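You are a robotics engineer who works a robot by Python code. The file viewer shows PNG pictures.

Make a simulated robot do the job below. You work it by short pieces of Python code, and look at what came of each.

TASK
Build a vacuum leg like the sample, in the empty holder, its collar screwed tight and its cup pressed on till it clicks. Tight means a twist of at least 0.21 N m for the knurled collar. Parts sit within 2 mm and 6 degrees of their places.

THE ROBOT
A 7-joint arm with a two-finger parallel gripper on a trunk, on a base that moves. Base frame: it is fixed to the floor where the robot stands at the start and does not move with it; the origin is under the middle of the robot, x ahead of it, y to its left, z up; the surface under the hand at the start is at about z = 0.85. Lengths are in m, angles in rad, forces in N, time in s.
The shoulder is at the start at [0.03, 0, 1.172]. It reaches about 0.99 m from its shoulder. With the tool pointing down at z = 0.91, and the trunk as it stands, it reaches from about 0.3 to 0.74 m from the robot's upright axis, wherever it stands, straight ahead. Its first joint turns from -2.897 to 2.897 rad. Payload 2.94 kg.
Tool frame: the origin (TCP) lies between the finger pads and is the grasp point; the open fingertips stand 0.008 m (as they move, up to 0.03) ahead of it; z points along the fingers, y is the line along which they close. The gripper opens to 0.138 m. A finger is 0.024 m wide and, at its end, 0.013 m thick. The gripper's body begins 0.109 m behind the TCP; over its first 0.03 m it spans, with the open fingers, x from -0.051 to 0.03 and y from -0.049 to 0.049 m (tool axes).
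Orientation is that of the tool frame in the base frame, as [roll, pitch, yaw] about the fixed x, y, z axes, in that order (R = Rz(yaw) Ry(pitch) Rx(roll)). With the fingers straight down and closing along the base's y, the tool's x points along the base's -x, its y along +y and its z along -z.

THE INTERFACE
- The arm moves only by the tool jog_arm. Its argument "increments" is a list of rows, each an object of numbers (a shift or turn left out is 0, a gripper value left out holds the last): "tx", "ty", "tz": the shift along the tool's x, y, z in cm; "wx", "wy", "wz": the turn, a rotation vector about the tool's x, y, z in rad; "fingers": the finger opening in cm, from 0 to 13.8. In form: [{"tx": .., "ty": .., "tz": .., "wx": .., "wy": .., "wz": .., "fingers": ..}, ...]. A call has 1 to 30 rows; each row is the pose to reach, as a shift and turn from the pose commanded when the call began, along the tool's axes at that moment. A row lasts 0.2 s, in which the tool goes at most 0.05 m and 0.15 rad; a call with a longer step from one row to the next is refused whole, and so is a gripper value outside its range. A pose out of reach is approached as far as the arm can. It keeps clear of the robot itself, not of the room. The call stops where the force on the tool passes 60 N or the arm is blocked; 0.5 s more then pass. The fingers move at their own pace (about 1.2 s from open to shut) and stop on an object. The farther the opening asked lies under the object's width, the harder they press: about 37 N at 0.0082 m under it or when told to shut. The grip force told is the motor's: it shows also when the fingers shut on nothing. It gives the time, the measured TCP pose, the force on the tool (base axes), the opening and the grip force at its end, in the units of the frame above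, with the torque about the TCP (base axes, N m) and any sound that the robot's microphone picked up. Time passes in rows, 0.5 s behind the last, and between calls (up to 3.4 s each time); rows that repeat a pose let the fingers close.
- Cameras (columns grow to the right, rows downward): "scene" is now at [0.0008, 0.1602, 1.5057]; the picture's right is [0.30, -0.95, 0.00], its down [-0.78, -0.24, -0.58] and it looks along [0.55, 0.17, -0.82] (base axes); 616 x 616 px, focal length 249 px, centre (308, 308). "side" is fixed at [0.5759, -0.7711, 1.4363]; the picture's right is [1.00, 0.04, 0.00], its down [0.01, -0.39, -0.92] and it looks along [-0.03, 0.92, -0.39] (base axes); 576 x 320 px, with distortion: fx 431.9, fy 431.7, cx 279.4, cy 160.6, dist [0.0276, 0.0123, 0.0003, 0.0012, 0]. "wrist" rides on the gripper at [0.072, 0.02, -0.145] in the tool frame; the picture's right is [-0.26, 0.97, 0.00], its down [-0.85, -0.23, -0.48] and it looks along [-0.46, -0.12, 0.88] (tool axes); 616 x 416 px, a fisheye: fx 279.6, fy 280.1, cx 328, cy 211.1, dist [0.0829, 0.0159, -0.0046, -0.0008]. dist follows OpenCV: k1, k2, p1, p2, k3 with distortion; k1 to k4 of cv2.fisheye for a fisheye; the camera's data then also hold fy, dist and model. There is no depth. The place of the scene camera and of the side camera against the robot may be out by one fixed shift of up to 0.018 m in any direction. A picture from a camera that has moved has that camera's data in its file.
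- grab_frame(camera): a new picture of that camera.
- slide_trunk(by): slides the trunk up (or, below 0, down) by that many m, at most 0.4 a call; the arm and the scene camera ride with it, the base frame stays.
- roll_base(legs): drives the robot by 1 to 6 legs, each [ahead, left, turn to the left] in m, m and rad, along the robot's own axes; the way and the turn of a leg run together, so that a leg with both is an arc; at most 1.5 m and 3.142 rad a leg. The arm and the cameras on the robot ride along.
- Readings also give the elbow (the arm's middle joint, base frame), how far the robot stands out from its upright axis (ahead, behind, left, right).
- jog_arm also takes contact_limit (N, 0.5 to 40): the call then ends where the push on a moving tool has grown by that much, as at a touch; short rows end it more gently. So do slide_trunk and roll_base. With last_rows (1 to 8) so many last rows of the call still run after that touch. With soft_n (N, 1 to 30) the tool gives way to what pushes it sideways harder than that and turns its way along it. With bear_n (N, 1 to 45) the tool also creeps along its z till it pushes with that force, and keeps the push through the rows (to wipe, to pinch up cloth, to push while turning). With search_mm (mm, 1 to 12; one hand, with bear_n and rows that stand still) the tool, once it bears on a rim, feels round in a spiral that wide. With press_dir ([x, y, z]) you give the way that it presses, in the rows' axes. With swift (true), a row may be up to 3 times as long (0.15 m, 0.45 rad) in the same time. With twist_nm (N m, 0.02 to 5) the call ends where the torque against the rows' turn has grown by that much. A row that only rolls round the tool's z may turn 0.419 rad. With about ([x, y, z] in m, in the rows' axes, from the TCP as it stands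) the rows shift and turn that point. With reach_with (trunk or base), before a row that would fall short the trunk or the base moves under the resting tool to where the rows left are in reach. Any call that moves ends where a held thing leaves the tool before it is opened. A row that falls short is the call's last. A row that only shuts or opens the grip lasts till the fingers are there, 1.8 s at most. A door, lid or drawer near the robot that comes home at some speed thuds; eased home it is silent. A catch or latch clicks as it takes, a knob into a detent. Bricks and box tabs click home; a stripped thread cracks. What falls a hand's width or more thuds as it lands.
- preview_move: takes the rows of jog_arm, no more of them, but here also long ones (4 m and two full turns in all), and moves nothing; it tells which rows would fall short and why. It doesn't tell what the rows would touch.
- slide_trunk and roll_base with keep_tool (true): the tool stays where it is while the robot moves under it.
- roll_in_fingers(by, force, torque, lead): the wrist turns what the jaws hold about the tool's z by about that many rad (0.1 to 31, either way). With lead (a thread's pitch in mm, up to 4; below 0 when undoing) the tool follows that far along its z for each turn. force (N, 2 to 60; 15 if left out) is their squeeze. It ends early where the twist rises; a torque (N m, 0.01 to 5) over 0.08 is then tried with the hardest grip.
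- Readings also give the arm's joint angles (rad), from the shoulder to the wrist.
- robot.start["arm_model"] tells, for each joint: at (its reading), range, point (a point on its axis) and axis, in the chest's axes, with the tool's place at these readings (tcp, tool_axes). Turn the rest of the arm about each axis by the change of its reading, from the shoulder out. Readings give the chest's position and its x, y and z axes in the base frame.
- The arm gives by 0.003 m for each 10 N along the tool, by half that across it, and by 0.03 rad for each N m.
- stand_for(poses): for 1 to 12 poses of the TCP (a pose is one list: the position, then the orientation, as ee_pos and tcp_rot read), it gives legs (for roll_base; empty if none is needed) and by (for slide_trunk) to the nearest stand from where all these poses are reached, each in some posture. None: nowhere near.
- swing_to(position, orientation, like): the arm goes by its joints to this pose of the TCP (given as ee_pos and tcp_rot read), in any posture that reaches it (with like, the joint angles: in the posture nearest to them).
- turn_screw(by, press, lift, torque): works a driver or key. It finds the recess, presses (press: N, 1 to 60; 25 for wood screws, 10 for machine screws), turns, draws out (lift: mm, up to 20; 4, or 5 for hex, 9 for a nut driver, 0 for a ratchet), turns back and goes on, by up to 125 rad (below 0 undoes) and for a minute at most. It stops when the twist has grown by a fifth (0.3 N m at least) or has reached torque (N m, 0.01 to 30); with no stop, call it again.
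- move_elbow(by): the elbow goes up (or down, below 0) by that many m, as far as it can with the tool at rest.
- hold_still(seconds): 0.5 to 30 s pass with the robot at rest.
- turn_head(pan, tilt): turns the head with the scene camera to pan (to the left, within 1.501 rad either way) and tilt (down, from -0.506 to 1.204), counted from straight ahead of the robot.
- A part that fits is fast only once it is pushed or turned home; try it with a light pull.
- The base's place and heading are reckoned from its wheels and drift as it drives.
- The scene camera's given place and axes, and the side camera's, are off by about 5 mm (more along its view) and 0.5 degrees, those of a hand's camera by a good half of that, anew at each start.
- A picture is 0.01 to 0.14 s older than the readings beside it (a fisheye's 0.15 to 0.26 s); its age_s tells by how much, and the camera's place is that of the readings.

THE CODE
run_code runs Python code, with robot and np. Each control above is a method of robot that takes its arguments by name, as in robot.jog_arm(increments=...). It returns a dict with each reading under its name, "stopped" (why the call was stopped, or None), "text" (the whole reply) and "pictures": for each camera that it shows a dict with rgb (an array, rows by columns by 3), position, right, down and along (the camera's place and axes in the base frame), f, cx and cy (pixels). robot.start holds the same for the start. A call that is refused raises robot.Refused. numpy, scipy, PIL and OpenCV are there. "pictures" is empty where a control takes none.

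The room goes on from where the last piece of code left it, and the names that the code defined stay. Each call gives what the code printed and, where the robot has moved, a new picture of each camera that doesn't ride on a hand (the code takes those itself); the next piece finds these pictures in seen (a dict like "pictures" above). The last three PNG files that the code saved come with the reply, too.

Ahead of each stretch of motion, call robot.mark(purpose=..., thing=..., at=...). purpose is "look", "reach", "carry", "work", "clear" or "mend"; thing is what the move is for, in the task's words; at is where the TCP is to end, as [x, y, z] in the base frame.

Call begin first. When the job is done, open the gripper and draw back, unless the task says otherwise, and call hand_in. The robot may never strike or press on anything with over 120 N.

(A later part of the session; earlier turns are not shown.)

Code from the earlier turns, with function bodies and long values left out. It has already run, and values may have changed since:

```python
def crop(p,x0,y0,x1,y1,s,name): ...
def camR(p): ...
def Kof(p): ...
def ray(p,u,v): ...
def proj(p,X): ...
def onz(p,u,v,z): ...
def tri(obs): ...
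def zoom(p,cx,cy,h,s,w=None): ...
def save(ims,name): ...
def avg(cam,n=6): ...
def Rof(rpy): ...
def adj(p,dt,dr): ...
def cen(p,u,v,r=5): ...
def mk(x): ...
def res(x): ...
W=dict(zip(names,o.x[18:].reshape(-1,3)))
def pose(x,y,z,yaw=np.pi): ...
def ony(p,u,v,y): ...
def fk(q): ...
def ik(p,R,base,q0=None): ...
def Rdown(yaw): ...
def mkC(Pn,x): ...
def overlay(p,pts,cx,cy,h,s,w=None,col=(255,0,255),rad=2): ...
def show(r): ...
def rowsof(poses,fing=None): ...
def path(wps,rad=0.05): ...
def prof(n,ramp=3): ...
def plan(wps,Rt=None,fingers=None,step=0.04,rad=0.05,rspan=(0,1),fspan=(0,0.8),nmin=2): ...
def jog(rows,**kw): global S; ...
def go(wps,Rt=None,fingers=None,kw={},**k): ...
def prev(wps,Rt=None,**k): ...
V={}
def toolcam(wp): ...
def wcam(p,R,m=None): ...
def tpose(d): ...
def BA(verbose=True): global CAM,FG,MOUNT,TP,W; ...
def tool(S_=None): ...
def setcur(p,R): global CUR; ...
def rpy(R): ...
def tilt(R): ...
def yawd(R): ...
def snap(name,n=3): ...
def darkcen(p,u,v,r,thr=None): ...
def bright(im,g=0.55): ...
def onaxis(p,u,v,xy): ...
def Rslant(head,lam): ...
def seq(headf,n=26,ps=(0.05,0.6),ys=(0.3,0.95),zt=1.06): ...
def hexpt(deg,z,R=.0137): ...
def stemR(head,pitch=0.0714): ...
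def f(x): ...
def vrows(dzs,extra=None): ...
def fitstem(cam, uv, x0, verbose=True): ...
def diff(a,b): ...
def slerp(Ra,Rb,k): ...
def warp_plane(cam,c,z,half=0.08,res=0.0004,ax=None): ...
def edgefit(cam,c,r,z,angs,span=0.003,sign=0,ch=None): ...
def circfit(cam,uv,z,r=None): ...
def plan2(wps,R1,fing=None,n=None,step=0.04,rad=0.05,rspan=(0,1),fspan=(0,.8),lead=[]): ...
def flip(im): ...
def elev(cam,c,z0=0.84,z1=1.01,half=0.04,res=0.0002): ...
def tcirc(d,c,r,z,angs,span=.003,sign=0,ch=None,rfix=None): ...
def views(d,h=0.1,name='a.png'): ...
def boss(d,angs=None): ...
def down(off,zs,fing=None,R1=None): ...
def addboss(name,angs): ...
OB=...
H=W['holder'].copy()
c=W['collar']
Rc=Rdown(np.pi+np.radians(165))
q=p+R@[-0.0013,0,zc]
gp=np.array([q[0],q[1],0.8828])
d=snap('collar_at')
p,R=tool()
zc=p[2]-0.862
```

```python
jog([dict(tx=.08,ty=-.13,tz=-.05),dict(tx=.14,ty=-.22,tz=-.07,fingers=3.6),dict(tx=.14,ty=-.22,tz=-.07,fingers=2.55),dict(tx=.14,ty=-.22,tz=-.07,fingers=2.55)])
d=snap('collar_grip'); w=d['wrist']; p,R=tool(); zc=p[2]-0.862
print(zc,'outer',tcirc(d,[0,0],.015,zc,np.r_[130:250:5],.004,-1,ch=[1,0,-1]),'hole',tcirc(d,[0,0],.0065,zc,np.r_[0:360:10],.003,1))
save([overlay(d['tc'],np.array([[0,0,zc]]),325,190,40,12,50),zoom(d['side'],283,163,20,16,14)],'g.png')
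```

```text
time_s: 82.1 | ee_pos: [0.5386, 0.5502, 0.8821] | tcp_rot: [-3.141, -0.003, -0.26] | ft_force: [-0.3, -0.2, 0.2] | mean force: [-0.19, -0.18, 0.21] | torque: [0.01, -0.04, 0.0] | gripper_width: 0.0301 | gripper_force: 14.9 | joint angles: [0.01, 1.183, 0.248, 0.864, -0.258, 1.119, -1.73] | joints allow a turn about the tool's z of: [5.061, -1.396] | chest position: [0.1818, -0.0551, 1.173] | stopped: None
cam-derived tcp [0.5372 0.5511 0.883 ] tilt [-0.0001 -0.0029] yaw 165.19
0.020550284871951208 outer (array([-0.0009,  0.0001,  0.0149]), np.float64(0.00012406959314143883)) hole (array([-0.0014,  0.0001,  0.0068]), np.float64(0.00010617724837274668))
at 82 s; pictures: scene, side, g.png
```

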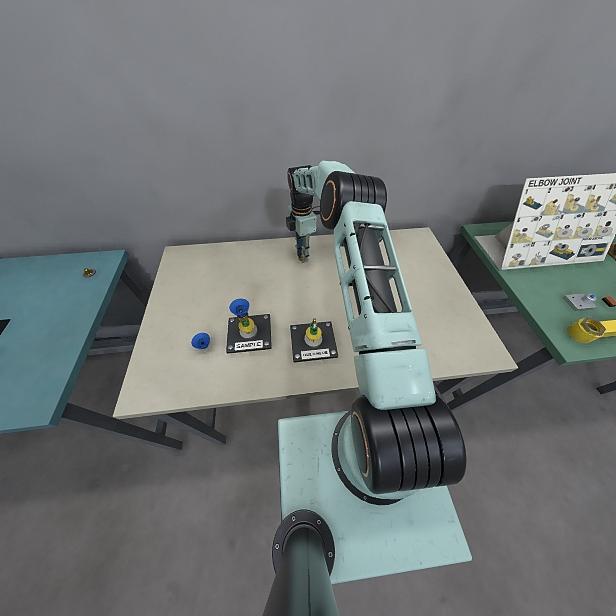

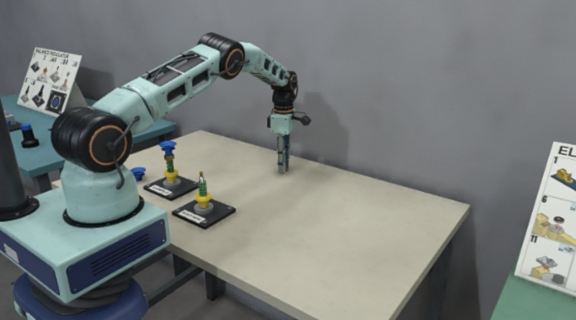

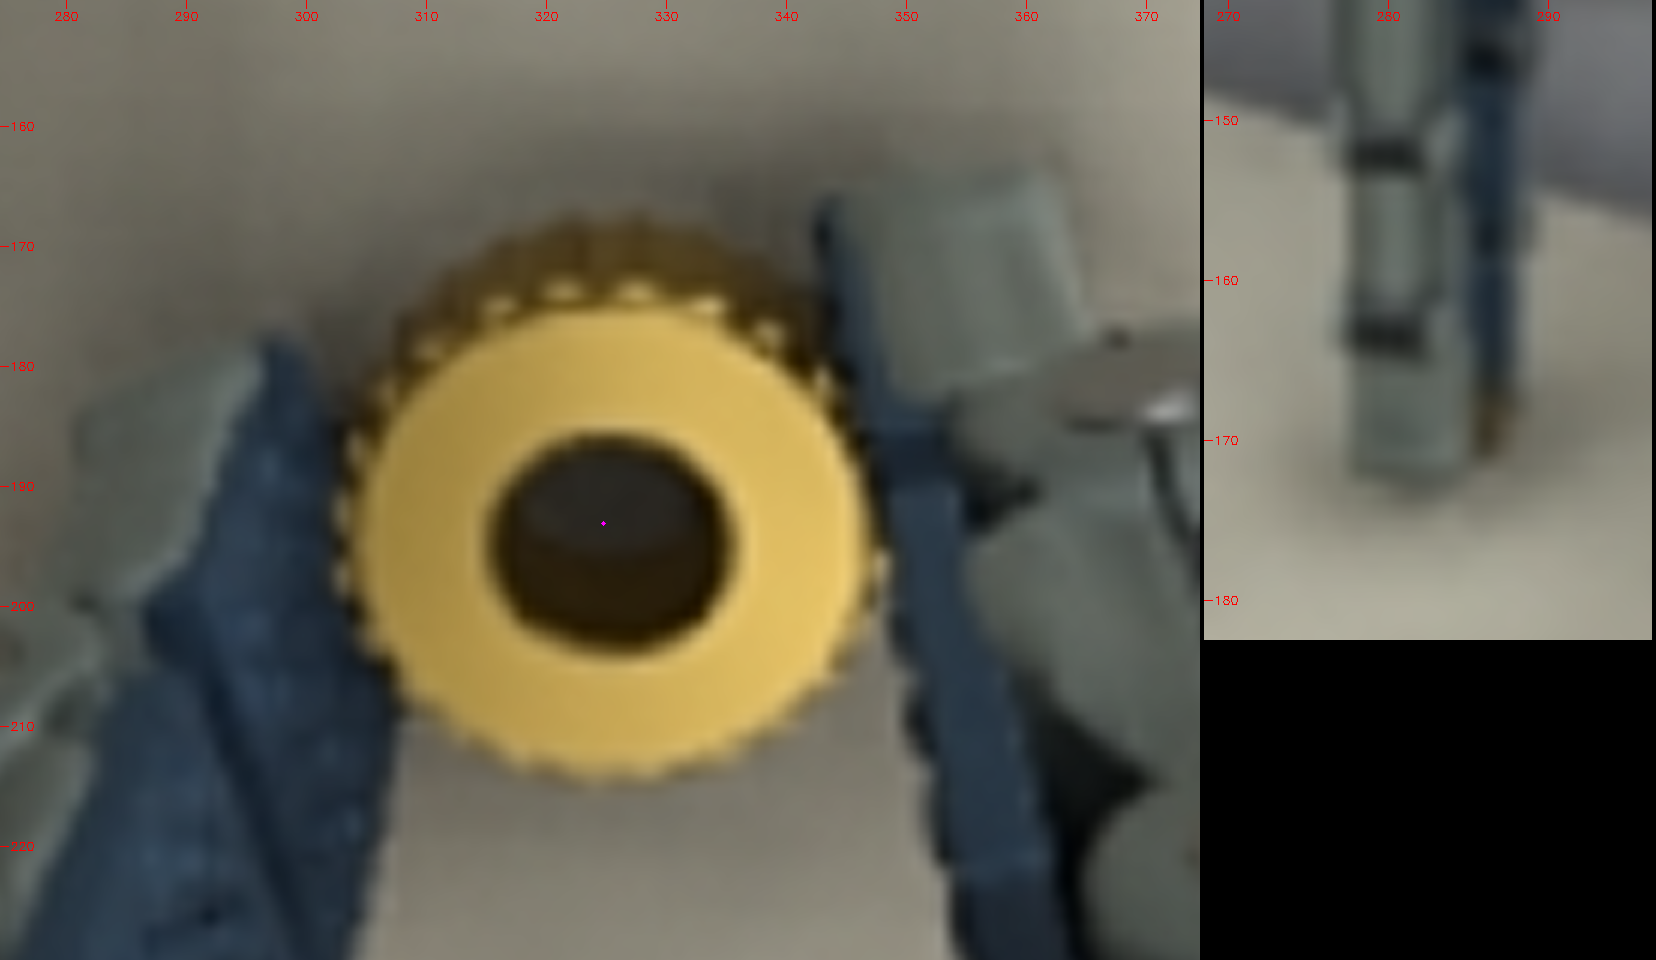

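```python
Oc=np.array([-0.001,0,0.032]); R225=Rdown(np.pi+np.radians(225)); TIP=np.array([0.3276,0.2595,0.9753])
e=TIP+[0,0,.008]-R225@Oc
robot.mark(purpose='carry',thing='knurled collar onto the stem',at=[float(e[0]),float(e[1]),0.99])
p,R=tool()
go([[p[0],p[1],0.93],[e[0]+.02,e[1]+.028,1.045],[e[0],e[1],1.04],e],R225,step=0.032,rad=0.05,rspan=(.08,.9))
d=snap('collar_hov'); w=d['wrist']; views(d); b=boss(d,np.r_[325:485:4]); p,R=tool(); print('boss in tool',R.T@(np.r_[b[:2],H[2]]-p))
print('flange',tcirc(d,[0,0],.0215,p[2]-.904,np.r_[-100:120:5],.005,-1,ch=[.5,.5,-1]),'hole',tcirc(d,[0,0],.0065,zc,np.r_[0:360:10],.003,1))
save([zoom(w,325,175,48,12,36)],'b.png')
```

```text
time_s: 86.0 | ee_pos: [0.3281, 0.2612, 1.016] | tcp_rot: [-3.138, 0.003, 0.787] | ft_force: [1.1, -1.1, -0.9] | torque: [0.01, 0.01, -0.01] | gripper_width: 0.0301 | gripper_force: 14.5 | joint angles: [0.433, 0.101, 0.656, 2.344, -0.087, 0.721, -2.688] | joints allow a turn about the tool's z of: [5.76, -0.349] | chest position: [0.1819, -0.0551, 1.173] | stopped: None
cam-derived tcp [0.3273 0.2603 1.0153] tilt [-0.0038 -0.002 ] yaw -134.92
boss at [0.3277 0.2605 0.0262] 0.00012 diff [0.0004 0.001 ]
boss in tool [0.0003 0.0005 0.1442]
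flange (array([0.0008, 0.0007, 0.022 ]), np.float64(0.00022719113970204492)) hole (array([-0.0011,  0.0002,  0.0072]), np.float64(0.00033058275418373223))
at 86 s; pictures: scene, side, a.png, b.png
```

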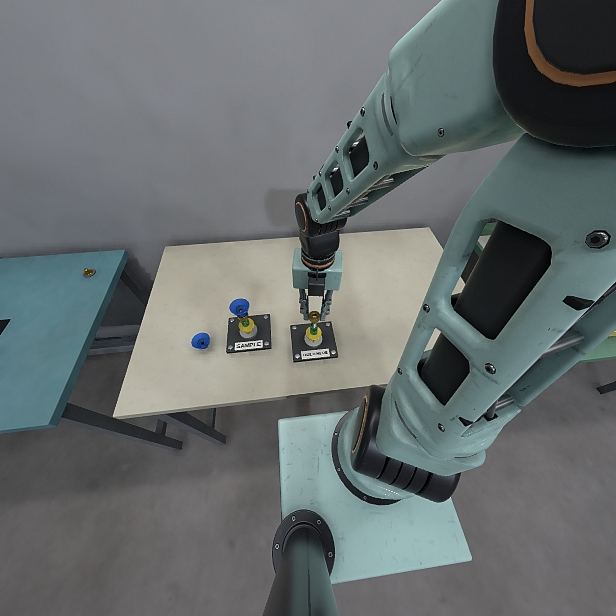

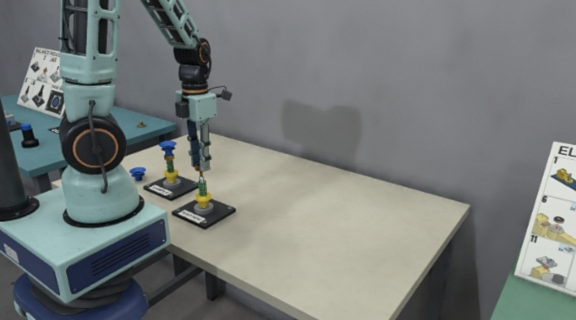

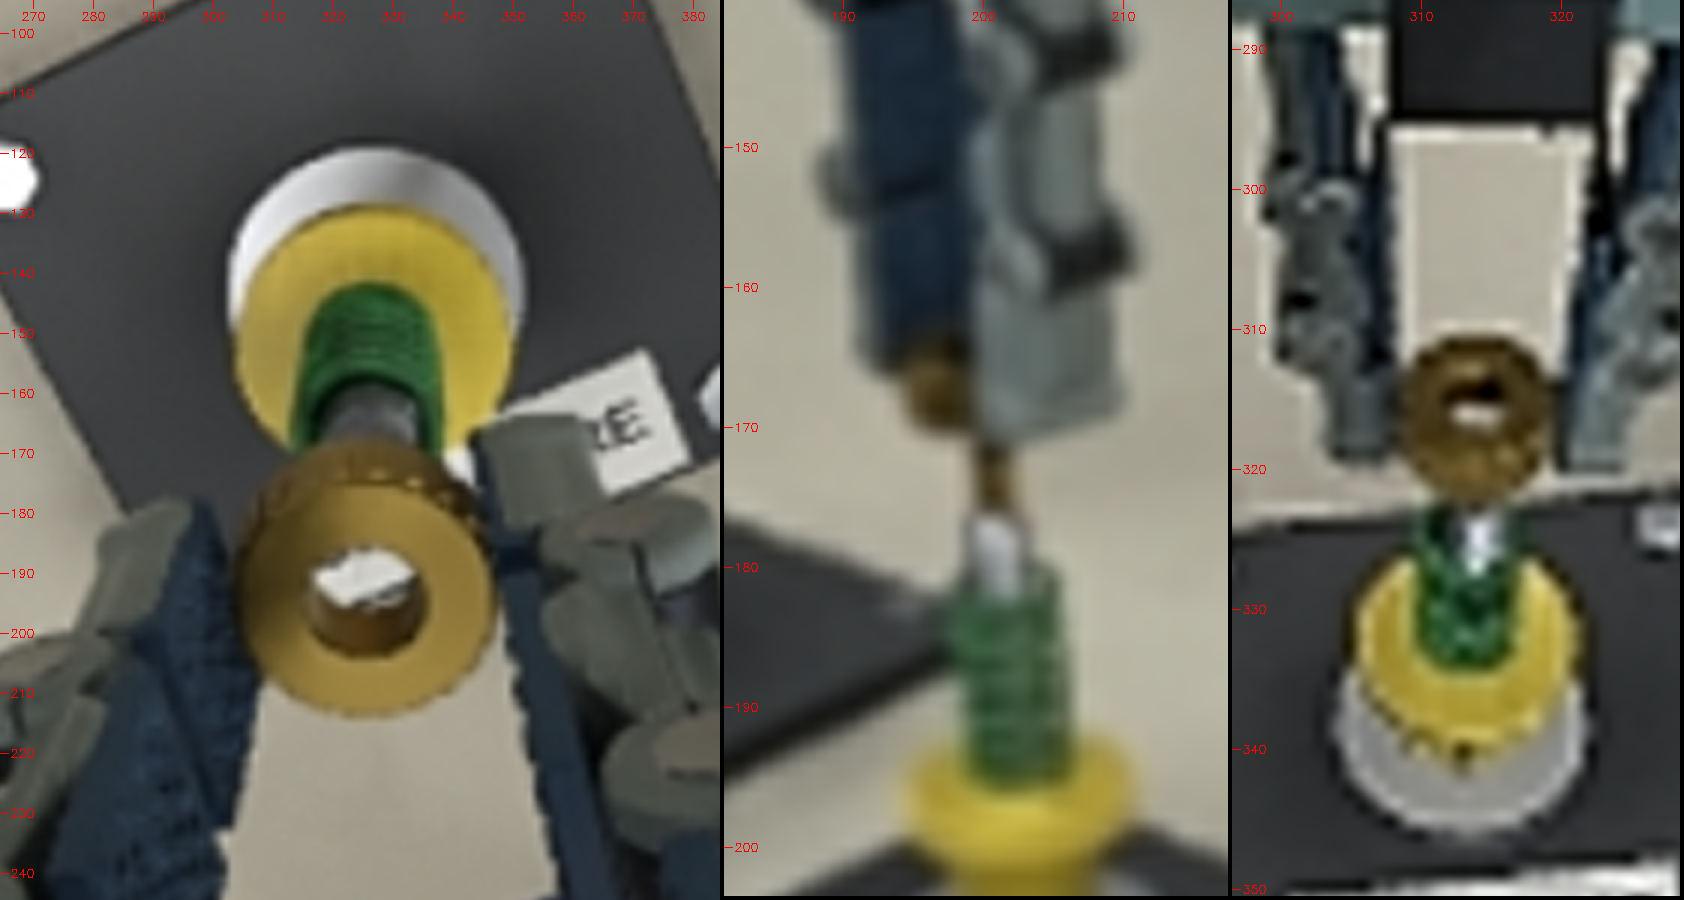

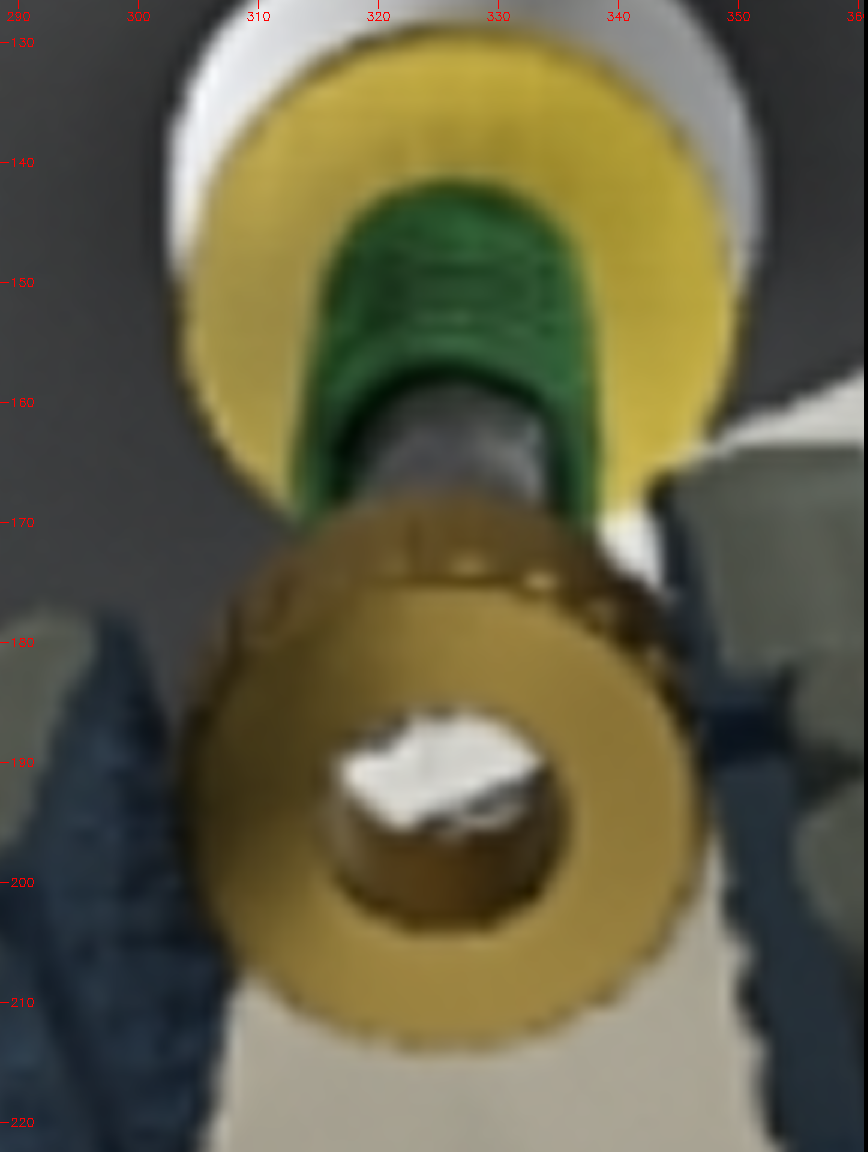

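```python
p,R=tool(); off=(R@[0.0015,0.0004,0])[:2]
jog(down(off,[1.0135,1.011,1.009,1.007,1.004,1.001,0.998,0.996]),contact_limit=2.5)
d=snap('collar_mid'); w=d['wrist']; views(d); b=boss(d,np.r_[335:475:4]); p,R=tool(); print('boss in tool',R.T@(np.r_[b[:2],H[2]]-p))
print('flange',tcirc(d,[0,0],.0215,p[2]-.904,np.r_[-80:100:5],.005,-1,ch=[.5,.5,-1]))
save([bright(zoom(w,325,194,24,18),.7)],'b.png')
```

```text
time_s: 87.9 | ee_pos: [0.3308, 0.2616, 0.9953] | tcp_rot: [-3.138, 0.003, 0.786] | ft_force: [0.2, 0.4, 0.2] | torque: [0.02, 0.0, 0.0] | gripper_width: 0.0301 | gripper_force: 14.3 | joint angles: [0.414, 0.161, 0.641, 2.358, -0.148, 0.661, -2.635] | joints allow a turn about the tool's z of: [5.76, -1.396] | chest position: [0.1819, -0.055, 1.173] | stopped: None
cam-derived tcp [0.33   0.2613 0.996 ] tilt [-0.0036 -0.0006] yaw -134.9
boss at [0.3283 0.2609 0.0261] 9e-05 diff [0.001  0.0014]
boss in tool [-0.0015 -0.0007  0.1241]
flange (array([ 0.0001, -0.0002,  0.0213]), np.float64(0.00017302751082187533))
at 88 s; pictures: scene, side, a.png, b.png
```

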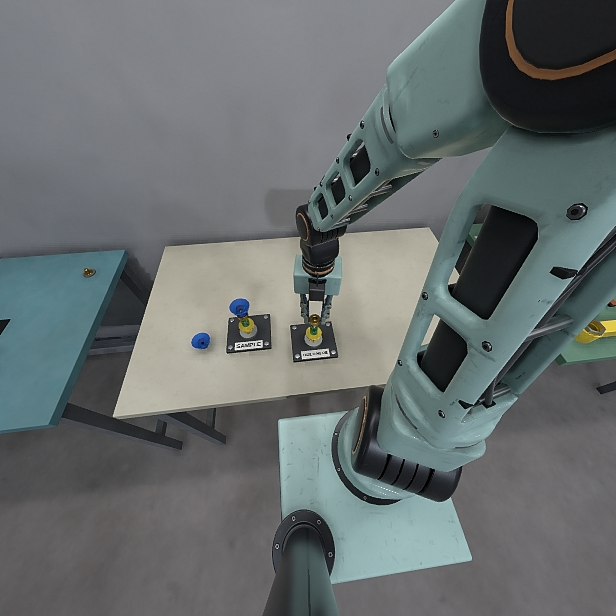

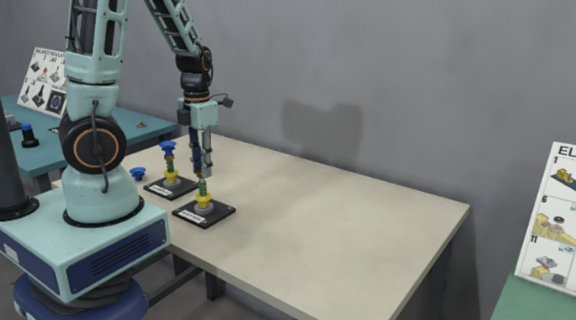

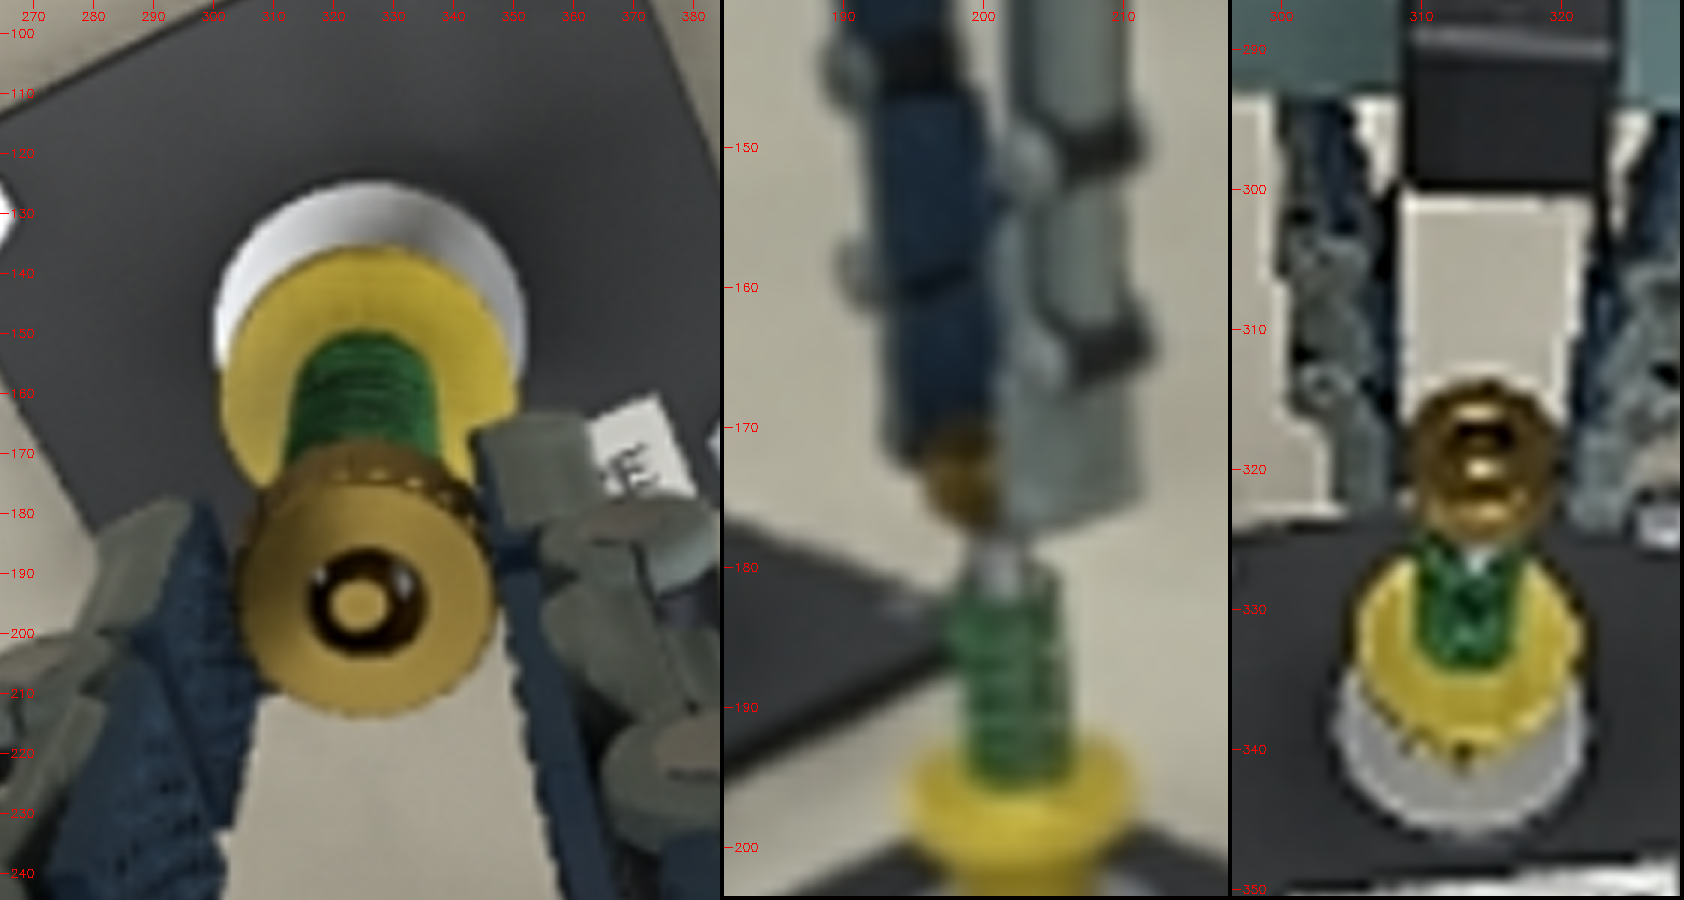

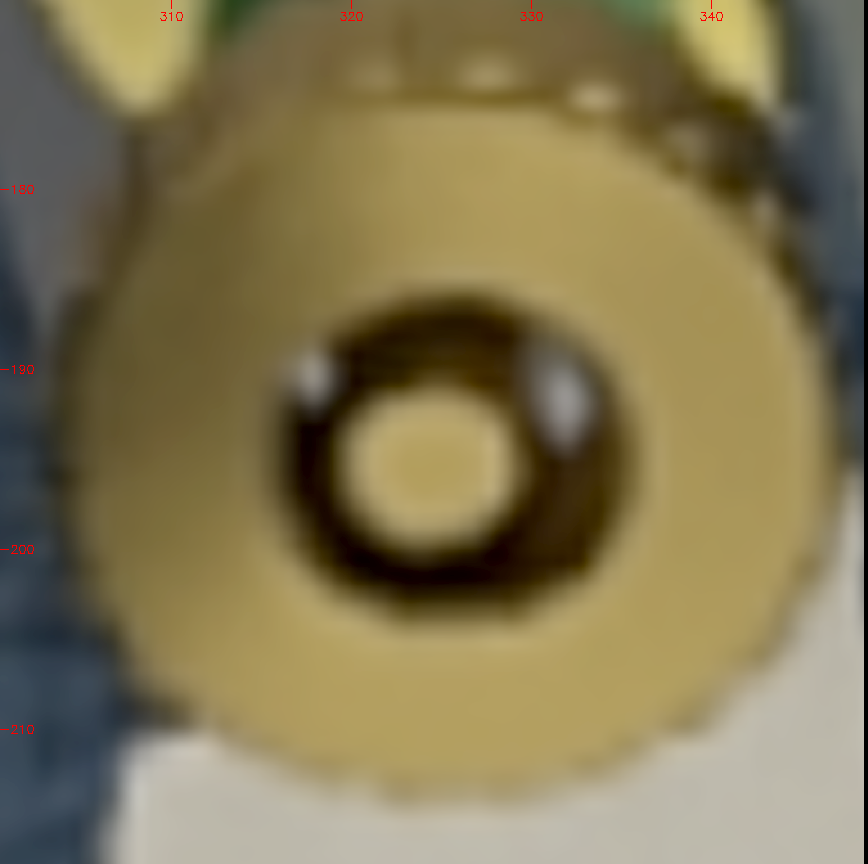

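```python
p,R=tool(); off=(R@[0.0,-0.0008,0])[:2]; z0=p[2]
jog(down(off,[z0-.0003]+list(z0-0.001*np.arange(1,19))),contact_limit=3.0)
d=snap('collar_touch'); w=d['wrist']; views(d)
save([bright(zoom(w,325,194,28,16),.7)],'b.png')
```

```text
time_s: 90.9 | ee_pos: [0.33, 0.2611, 0.9853] | tcp_rot: [-3.138, 0.003, 0.786] | ft_force: [-0.3, -0.7, 1.2] | torque: [-0.03, -0.01, -0.01] | gripper_width: 0.0301 | gripper_force: 14.7 | joint angles: [0.394, 0.192, 0.628, 2.365, -0.185, 0.63, -2.599] | joints allow a turn about the tool's z of: [5.934, -1.396] | chest position: [0.1818, -0.0551, 1.173] | stopped in row 13: the force on the tool changed by as much as was asked; the commanded pose now lies on the row's line, as far along as the tool got | stopped: stopped in row 13: the force on the tool changed by as much as was asked; the commanded pose now lies on the row's line, as far along as the tool got
cam-derived tcp [0.3298 0.2617 0.9868] tilt [-0.0053 -0.0019] yaw -134.97
at 91 s; pictures: scene, side, a.png, b.png
```

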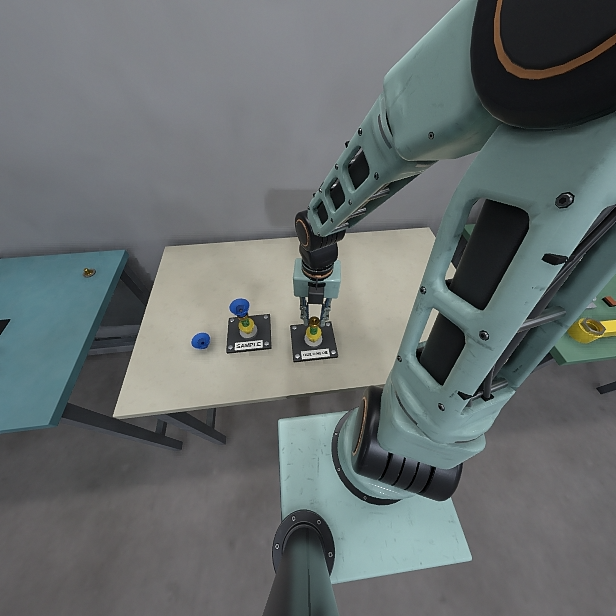

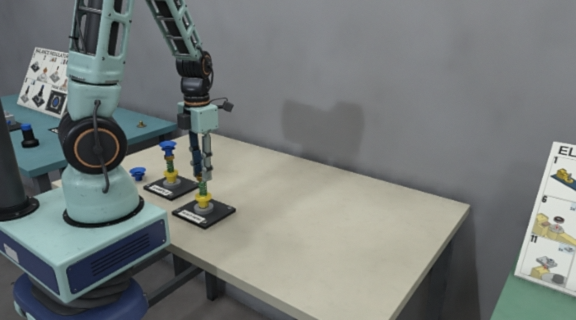

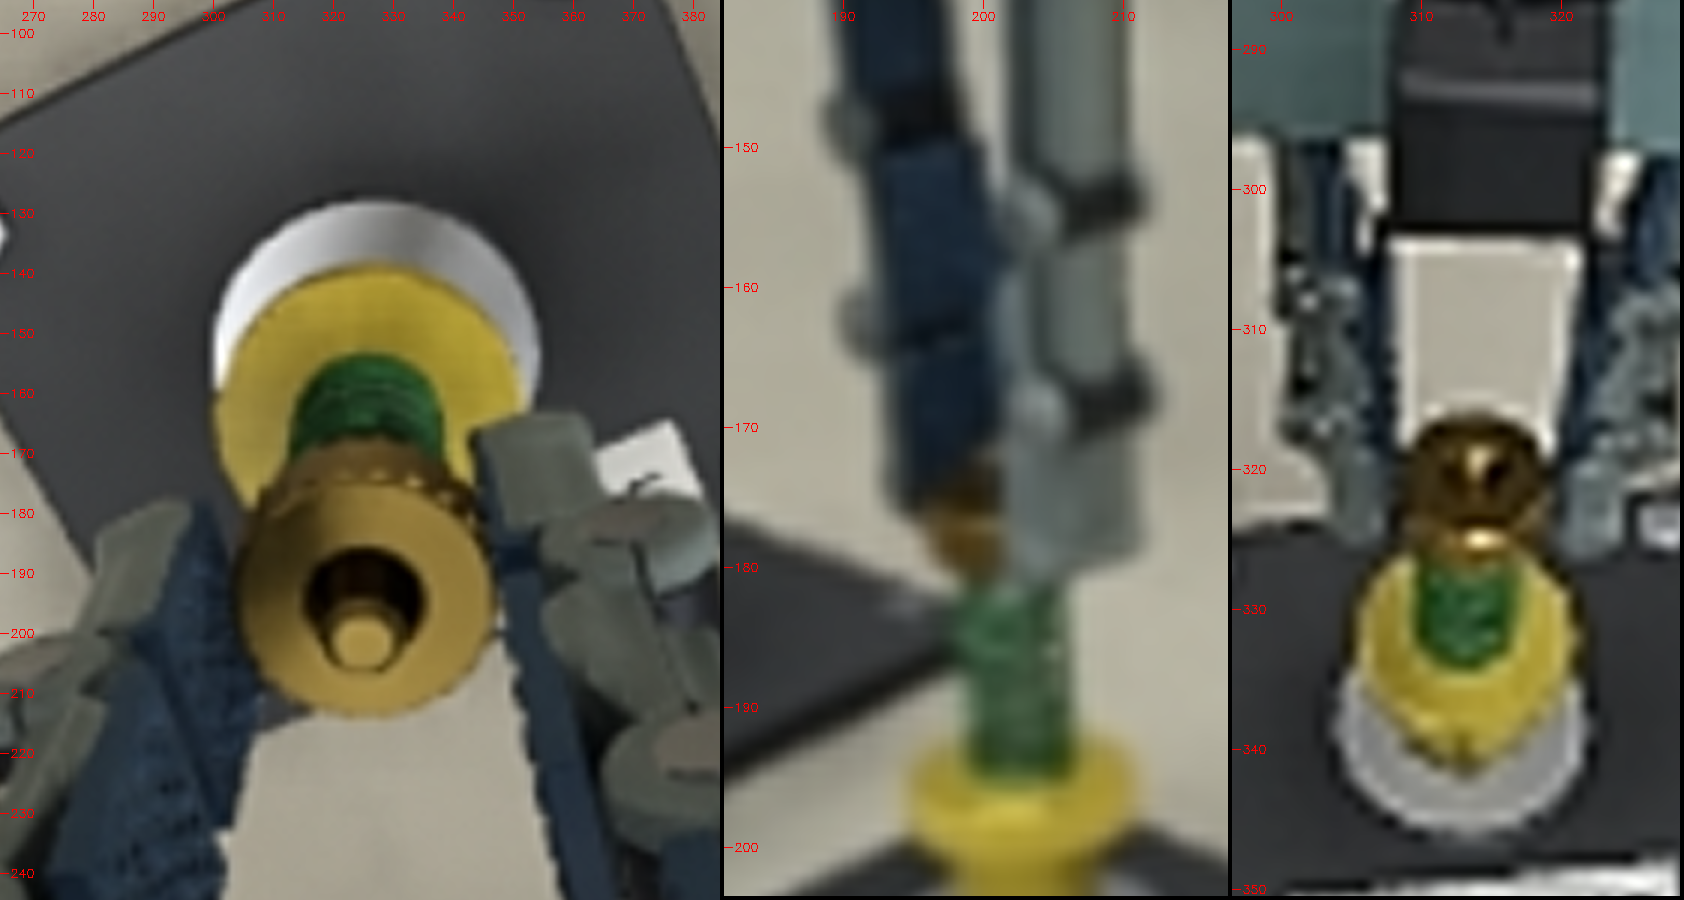

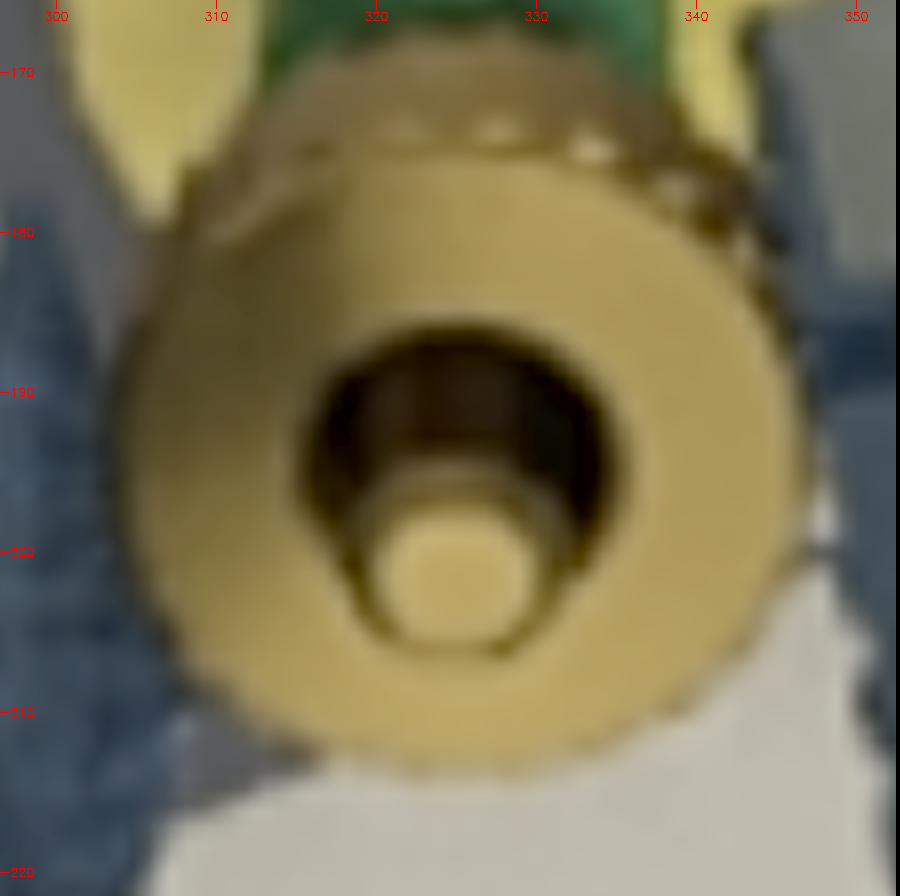

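```python
p,R=tool()
robot.mark(purpose='work',thing='knurled collar: screw it down',at=[0.328,0.260,0.979])
try:
    r=jog([dict(wz=float(a_)) for a_ in 5.4*prof(20)],bear_n=3,twist_nm=0.15,about=[-0.0011,0,0])
except robot.Refused as e:
    print('refused',e); r=None
if r:
    d=snap('collar_s1'); w=d['wrist']; views(d)
    save([bright(zoom(w,325,194,28,16),.7)],'b.png')
```

```text
time_s: 95.3 | ee_pos: [0.3289, 0.263, 0.9832] | tcp_rot: [-3.137, 0.001, 1.662] | ft_force: [-0.4, -0.4, 2.7] | torque: [-0.05, 0.06, 0.05] | gripper_width: 0.0301 | gripper_force: 14.6 | joint angles: [-0.342, 0.162, -0.152, 2.367, 0.049, 0.614, 2.585] | joints allow a turn about the tool's z of: [0.524, -6.283] | chest position: [0.1818, -0.0553, 1.173] | stopped: None
cam-derived tcp [0.3282 0.2618 0.9843] tilt [-0.0016 -0.0016] yaw -84.67
at 95 s; pictures: scene, side, a.png, b.png
```

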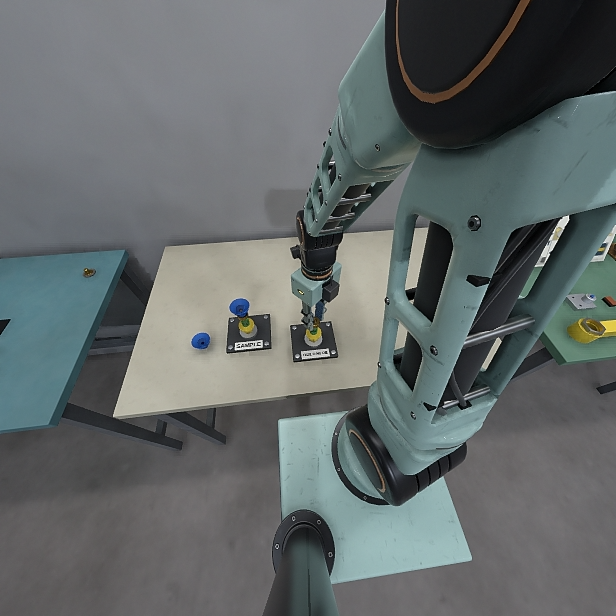

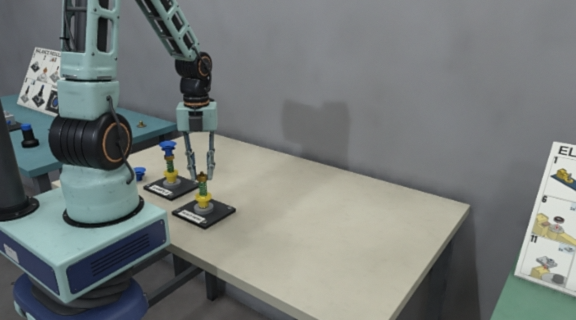

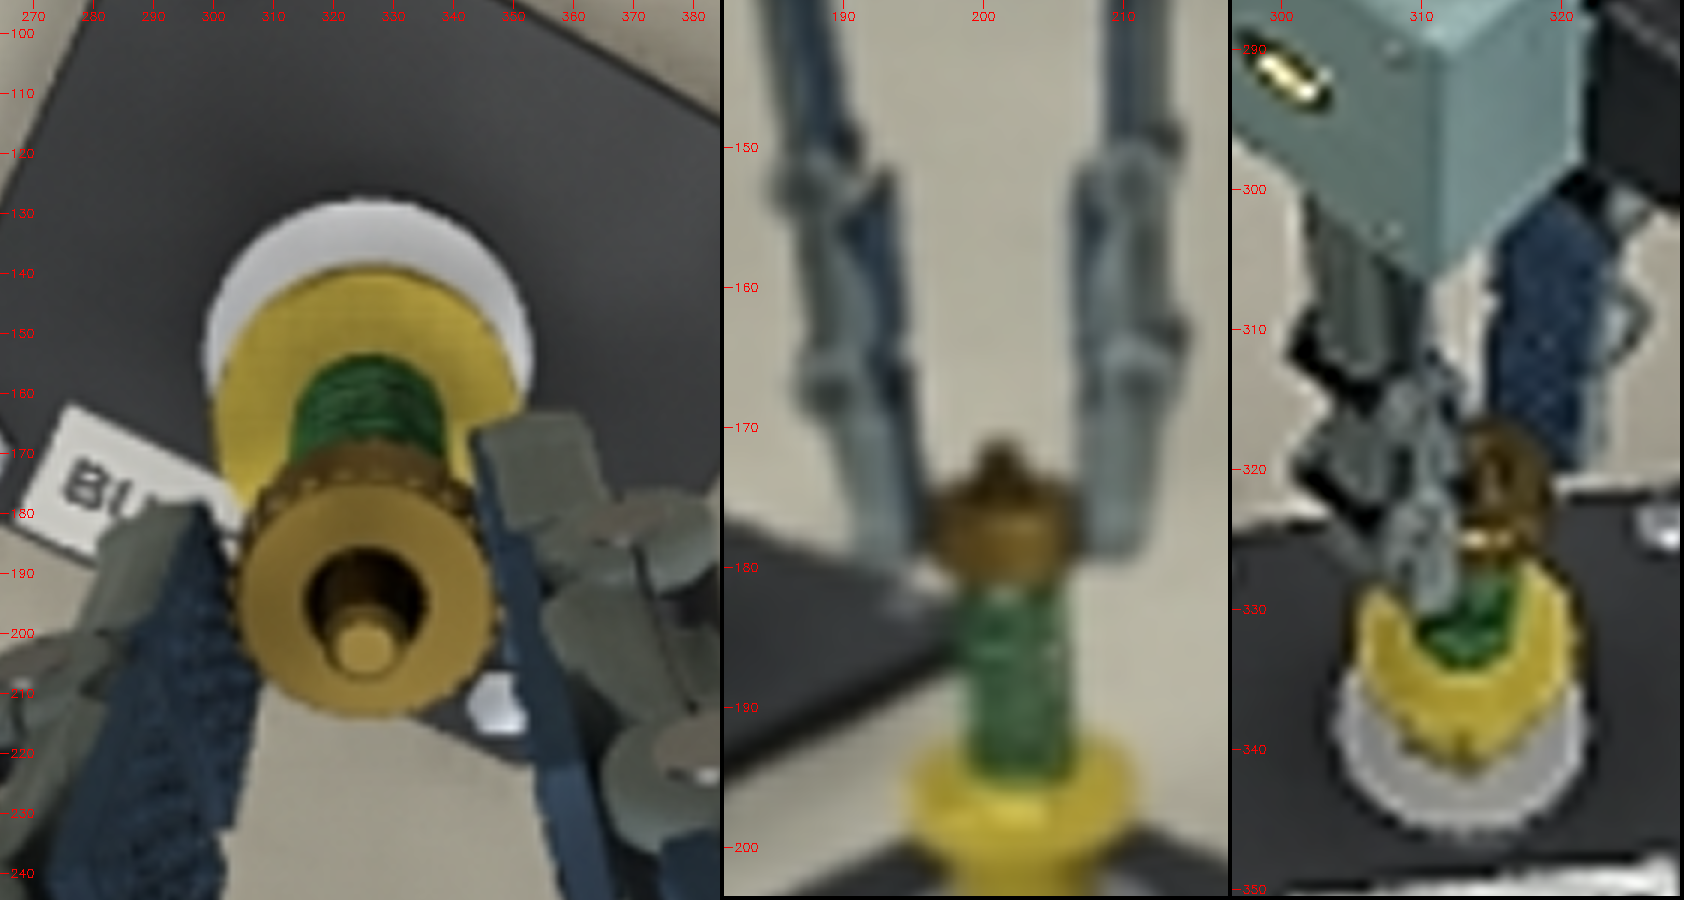

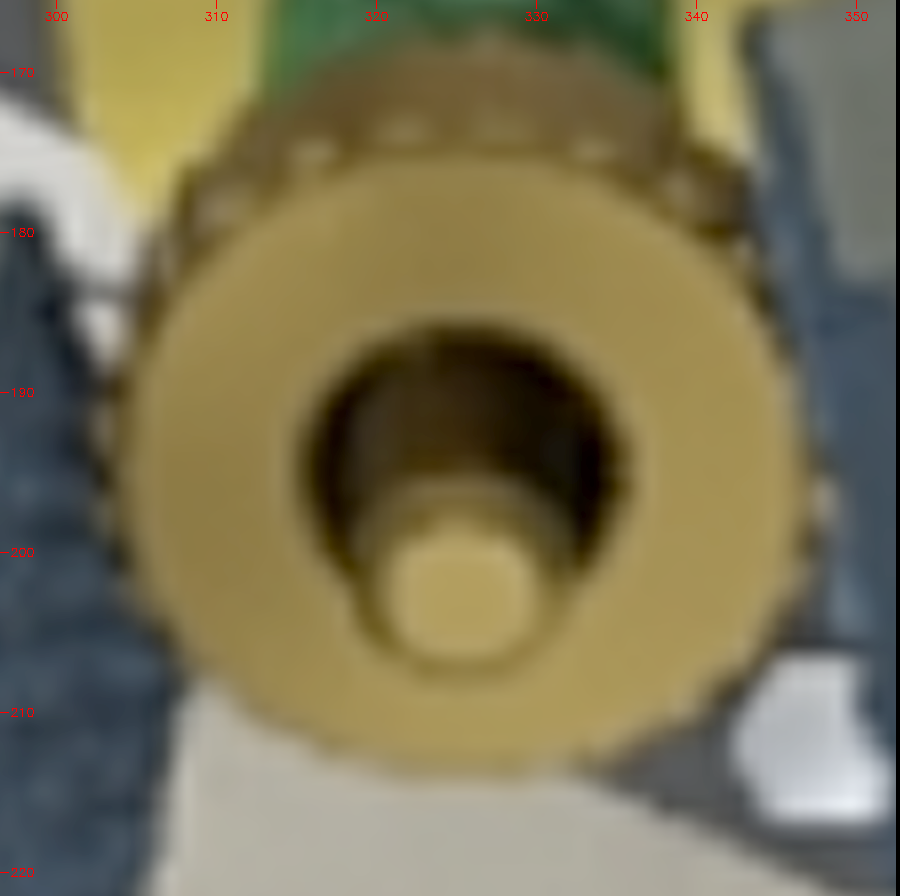

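```python
def bosstool(d,w_=70):
    p,R=tool(); h=yawd(R); b=boss(d,np.r_[h+165-w_:h+165+w_:4]); q=R.T@(np.r_[b[:2],0.955]-p); print('axis in tool',q); return q
def tipuv(d,guess):
    return cen(d['wrist'],guess[0],guess[1],6)
q=bosstool(d)
def back(a_,sh=(0,0),tz=-0.05,grip=2.55):
    rows=[dict(fingers=3.9)]
    u=prof(16,2)
    rows+=[dict(tx=float(sh[0]*100*min(1,ui*3)),ty=float(sh[1]*100*min(1,ui*3)),tz=float(tz*ui),wz=float(-a_*ui)) for ui in u]
    if grip: rows+=[dict(rows[-1],fingers=grip)]
    return rows
jog(back(5.4,sh=(-0.0008,0),tz=-0.08))
d=snap('collar_b1'); q=bosstool(d); views(d)
print('hole',tcirc(d,[0,0],.0065,zc,np.r_[-90:120:10],.003,1))
save([bright(zoom(d['wrist'],325,194,28,16),.7)],'b.png')
```

```text
boss at [0.3272 0.2603 0.0261] 0.00012 diff [-0.0001  0.0009]
axis in tool [-0.0019 -0.0014  0.0288]
time_s: 99.8 | ee_pos: [0.329, 0.2617, 0.984] | tcp_rot: [-3.141, -0.002, 0.788] | ft_force: [-0.4, 0.0, -0.2] | torque: [-0.02, -0.01, 0.01] | gripper_width: 0.029 | gripper_force: 12.0 | joint angles: [0.351, 0.183, 0.586, 2.375, -0.175, 0.616, -2.606] | joints allow a turn about the tool's z of: [5.934, -1.396] | chest position: [0.1818, -0.0551, 1.173] | stopped: None
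cam-derived tcp [0.3275 0.2612 0.9847] tilt [0.0011 0.0005] yaw -134.9
boss at [0.3272 0.2603 0.0265] 0.0001 diff [-0.0002  0.0009]
axis in tool [-0.0016  0.      0.0294]
hole (array([-0.0013, -0.    ,  0.0068]), np.float64(6.424942397984055e-05))
at 100 s; pictures: scene, side, a.png, b.png
```

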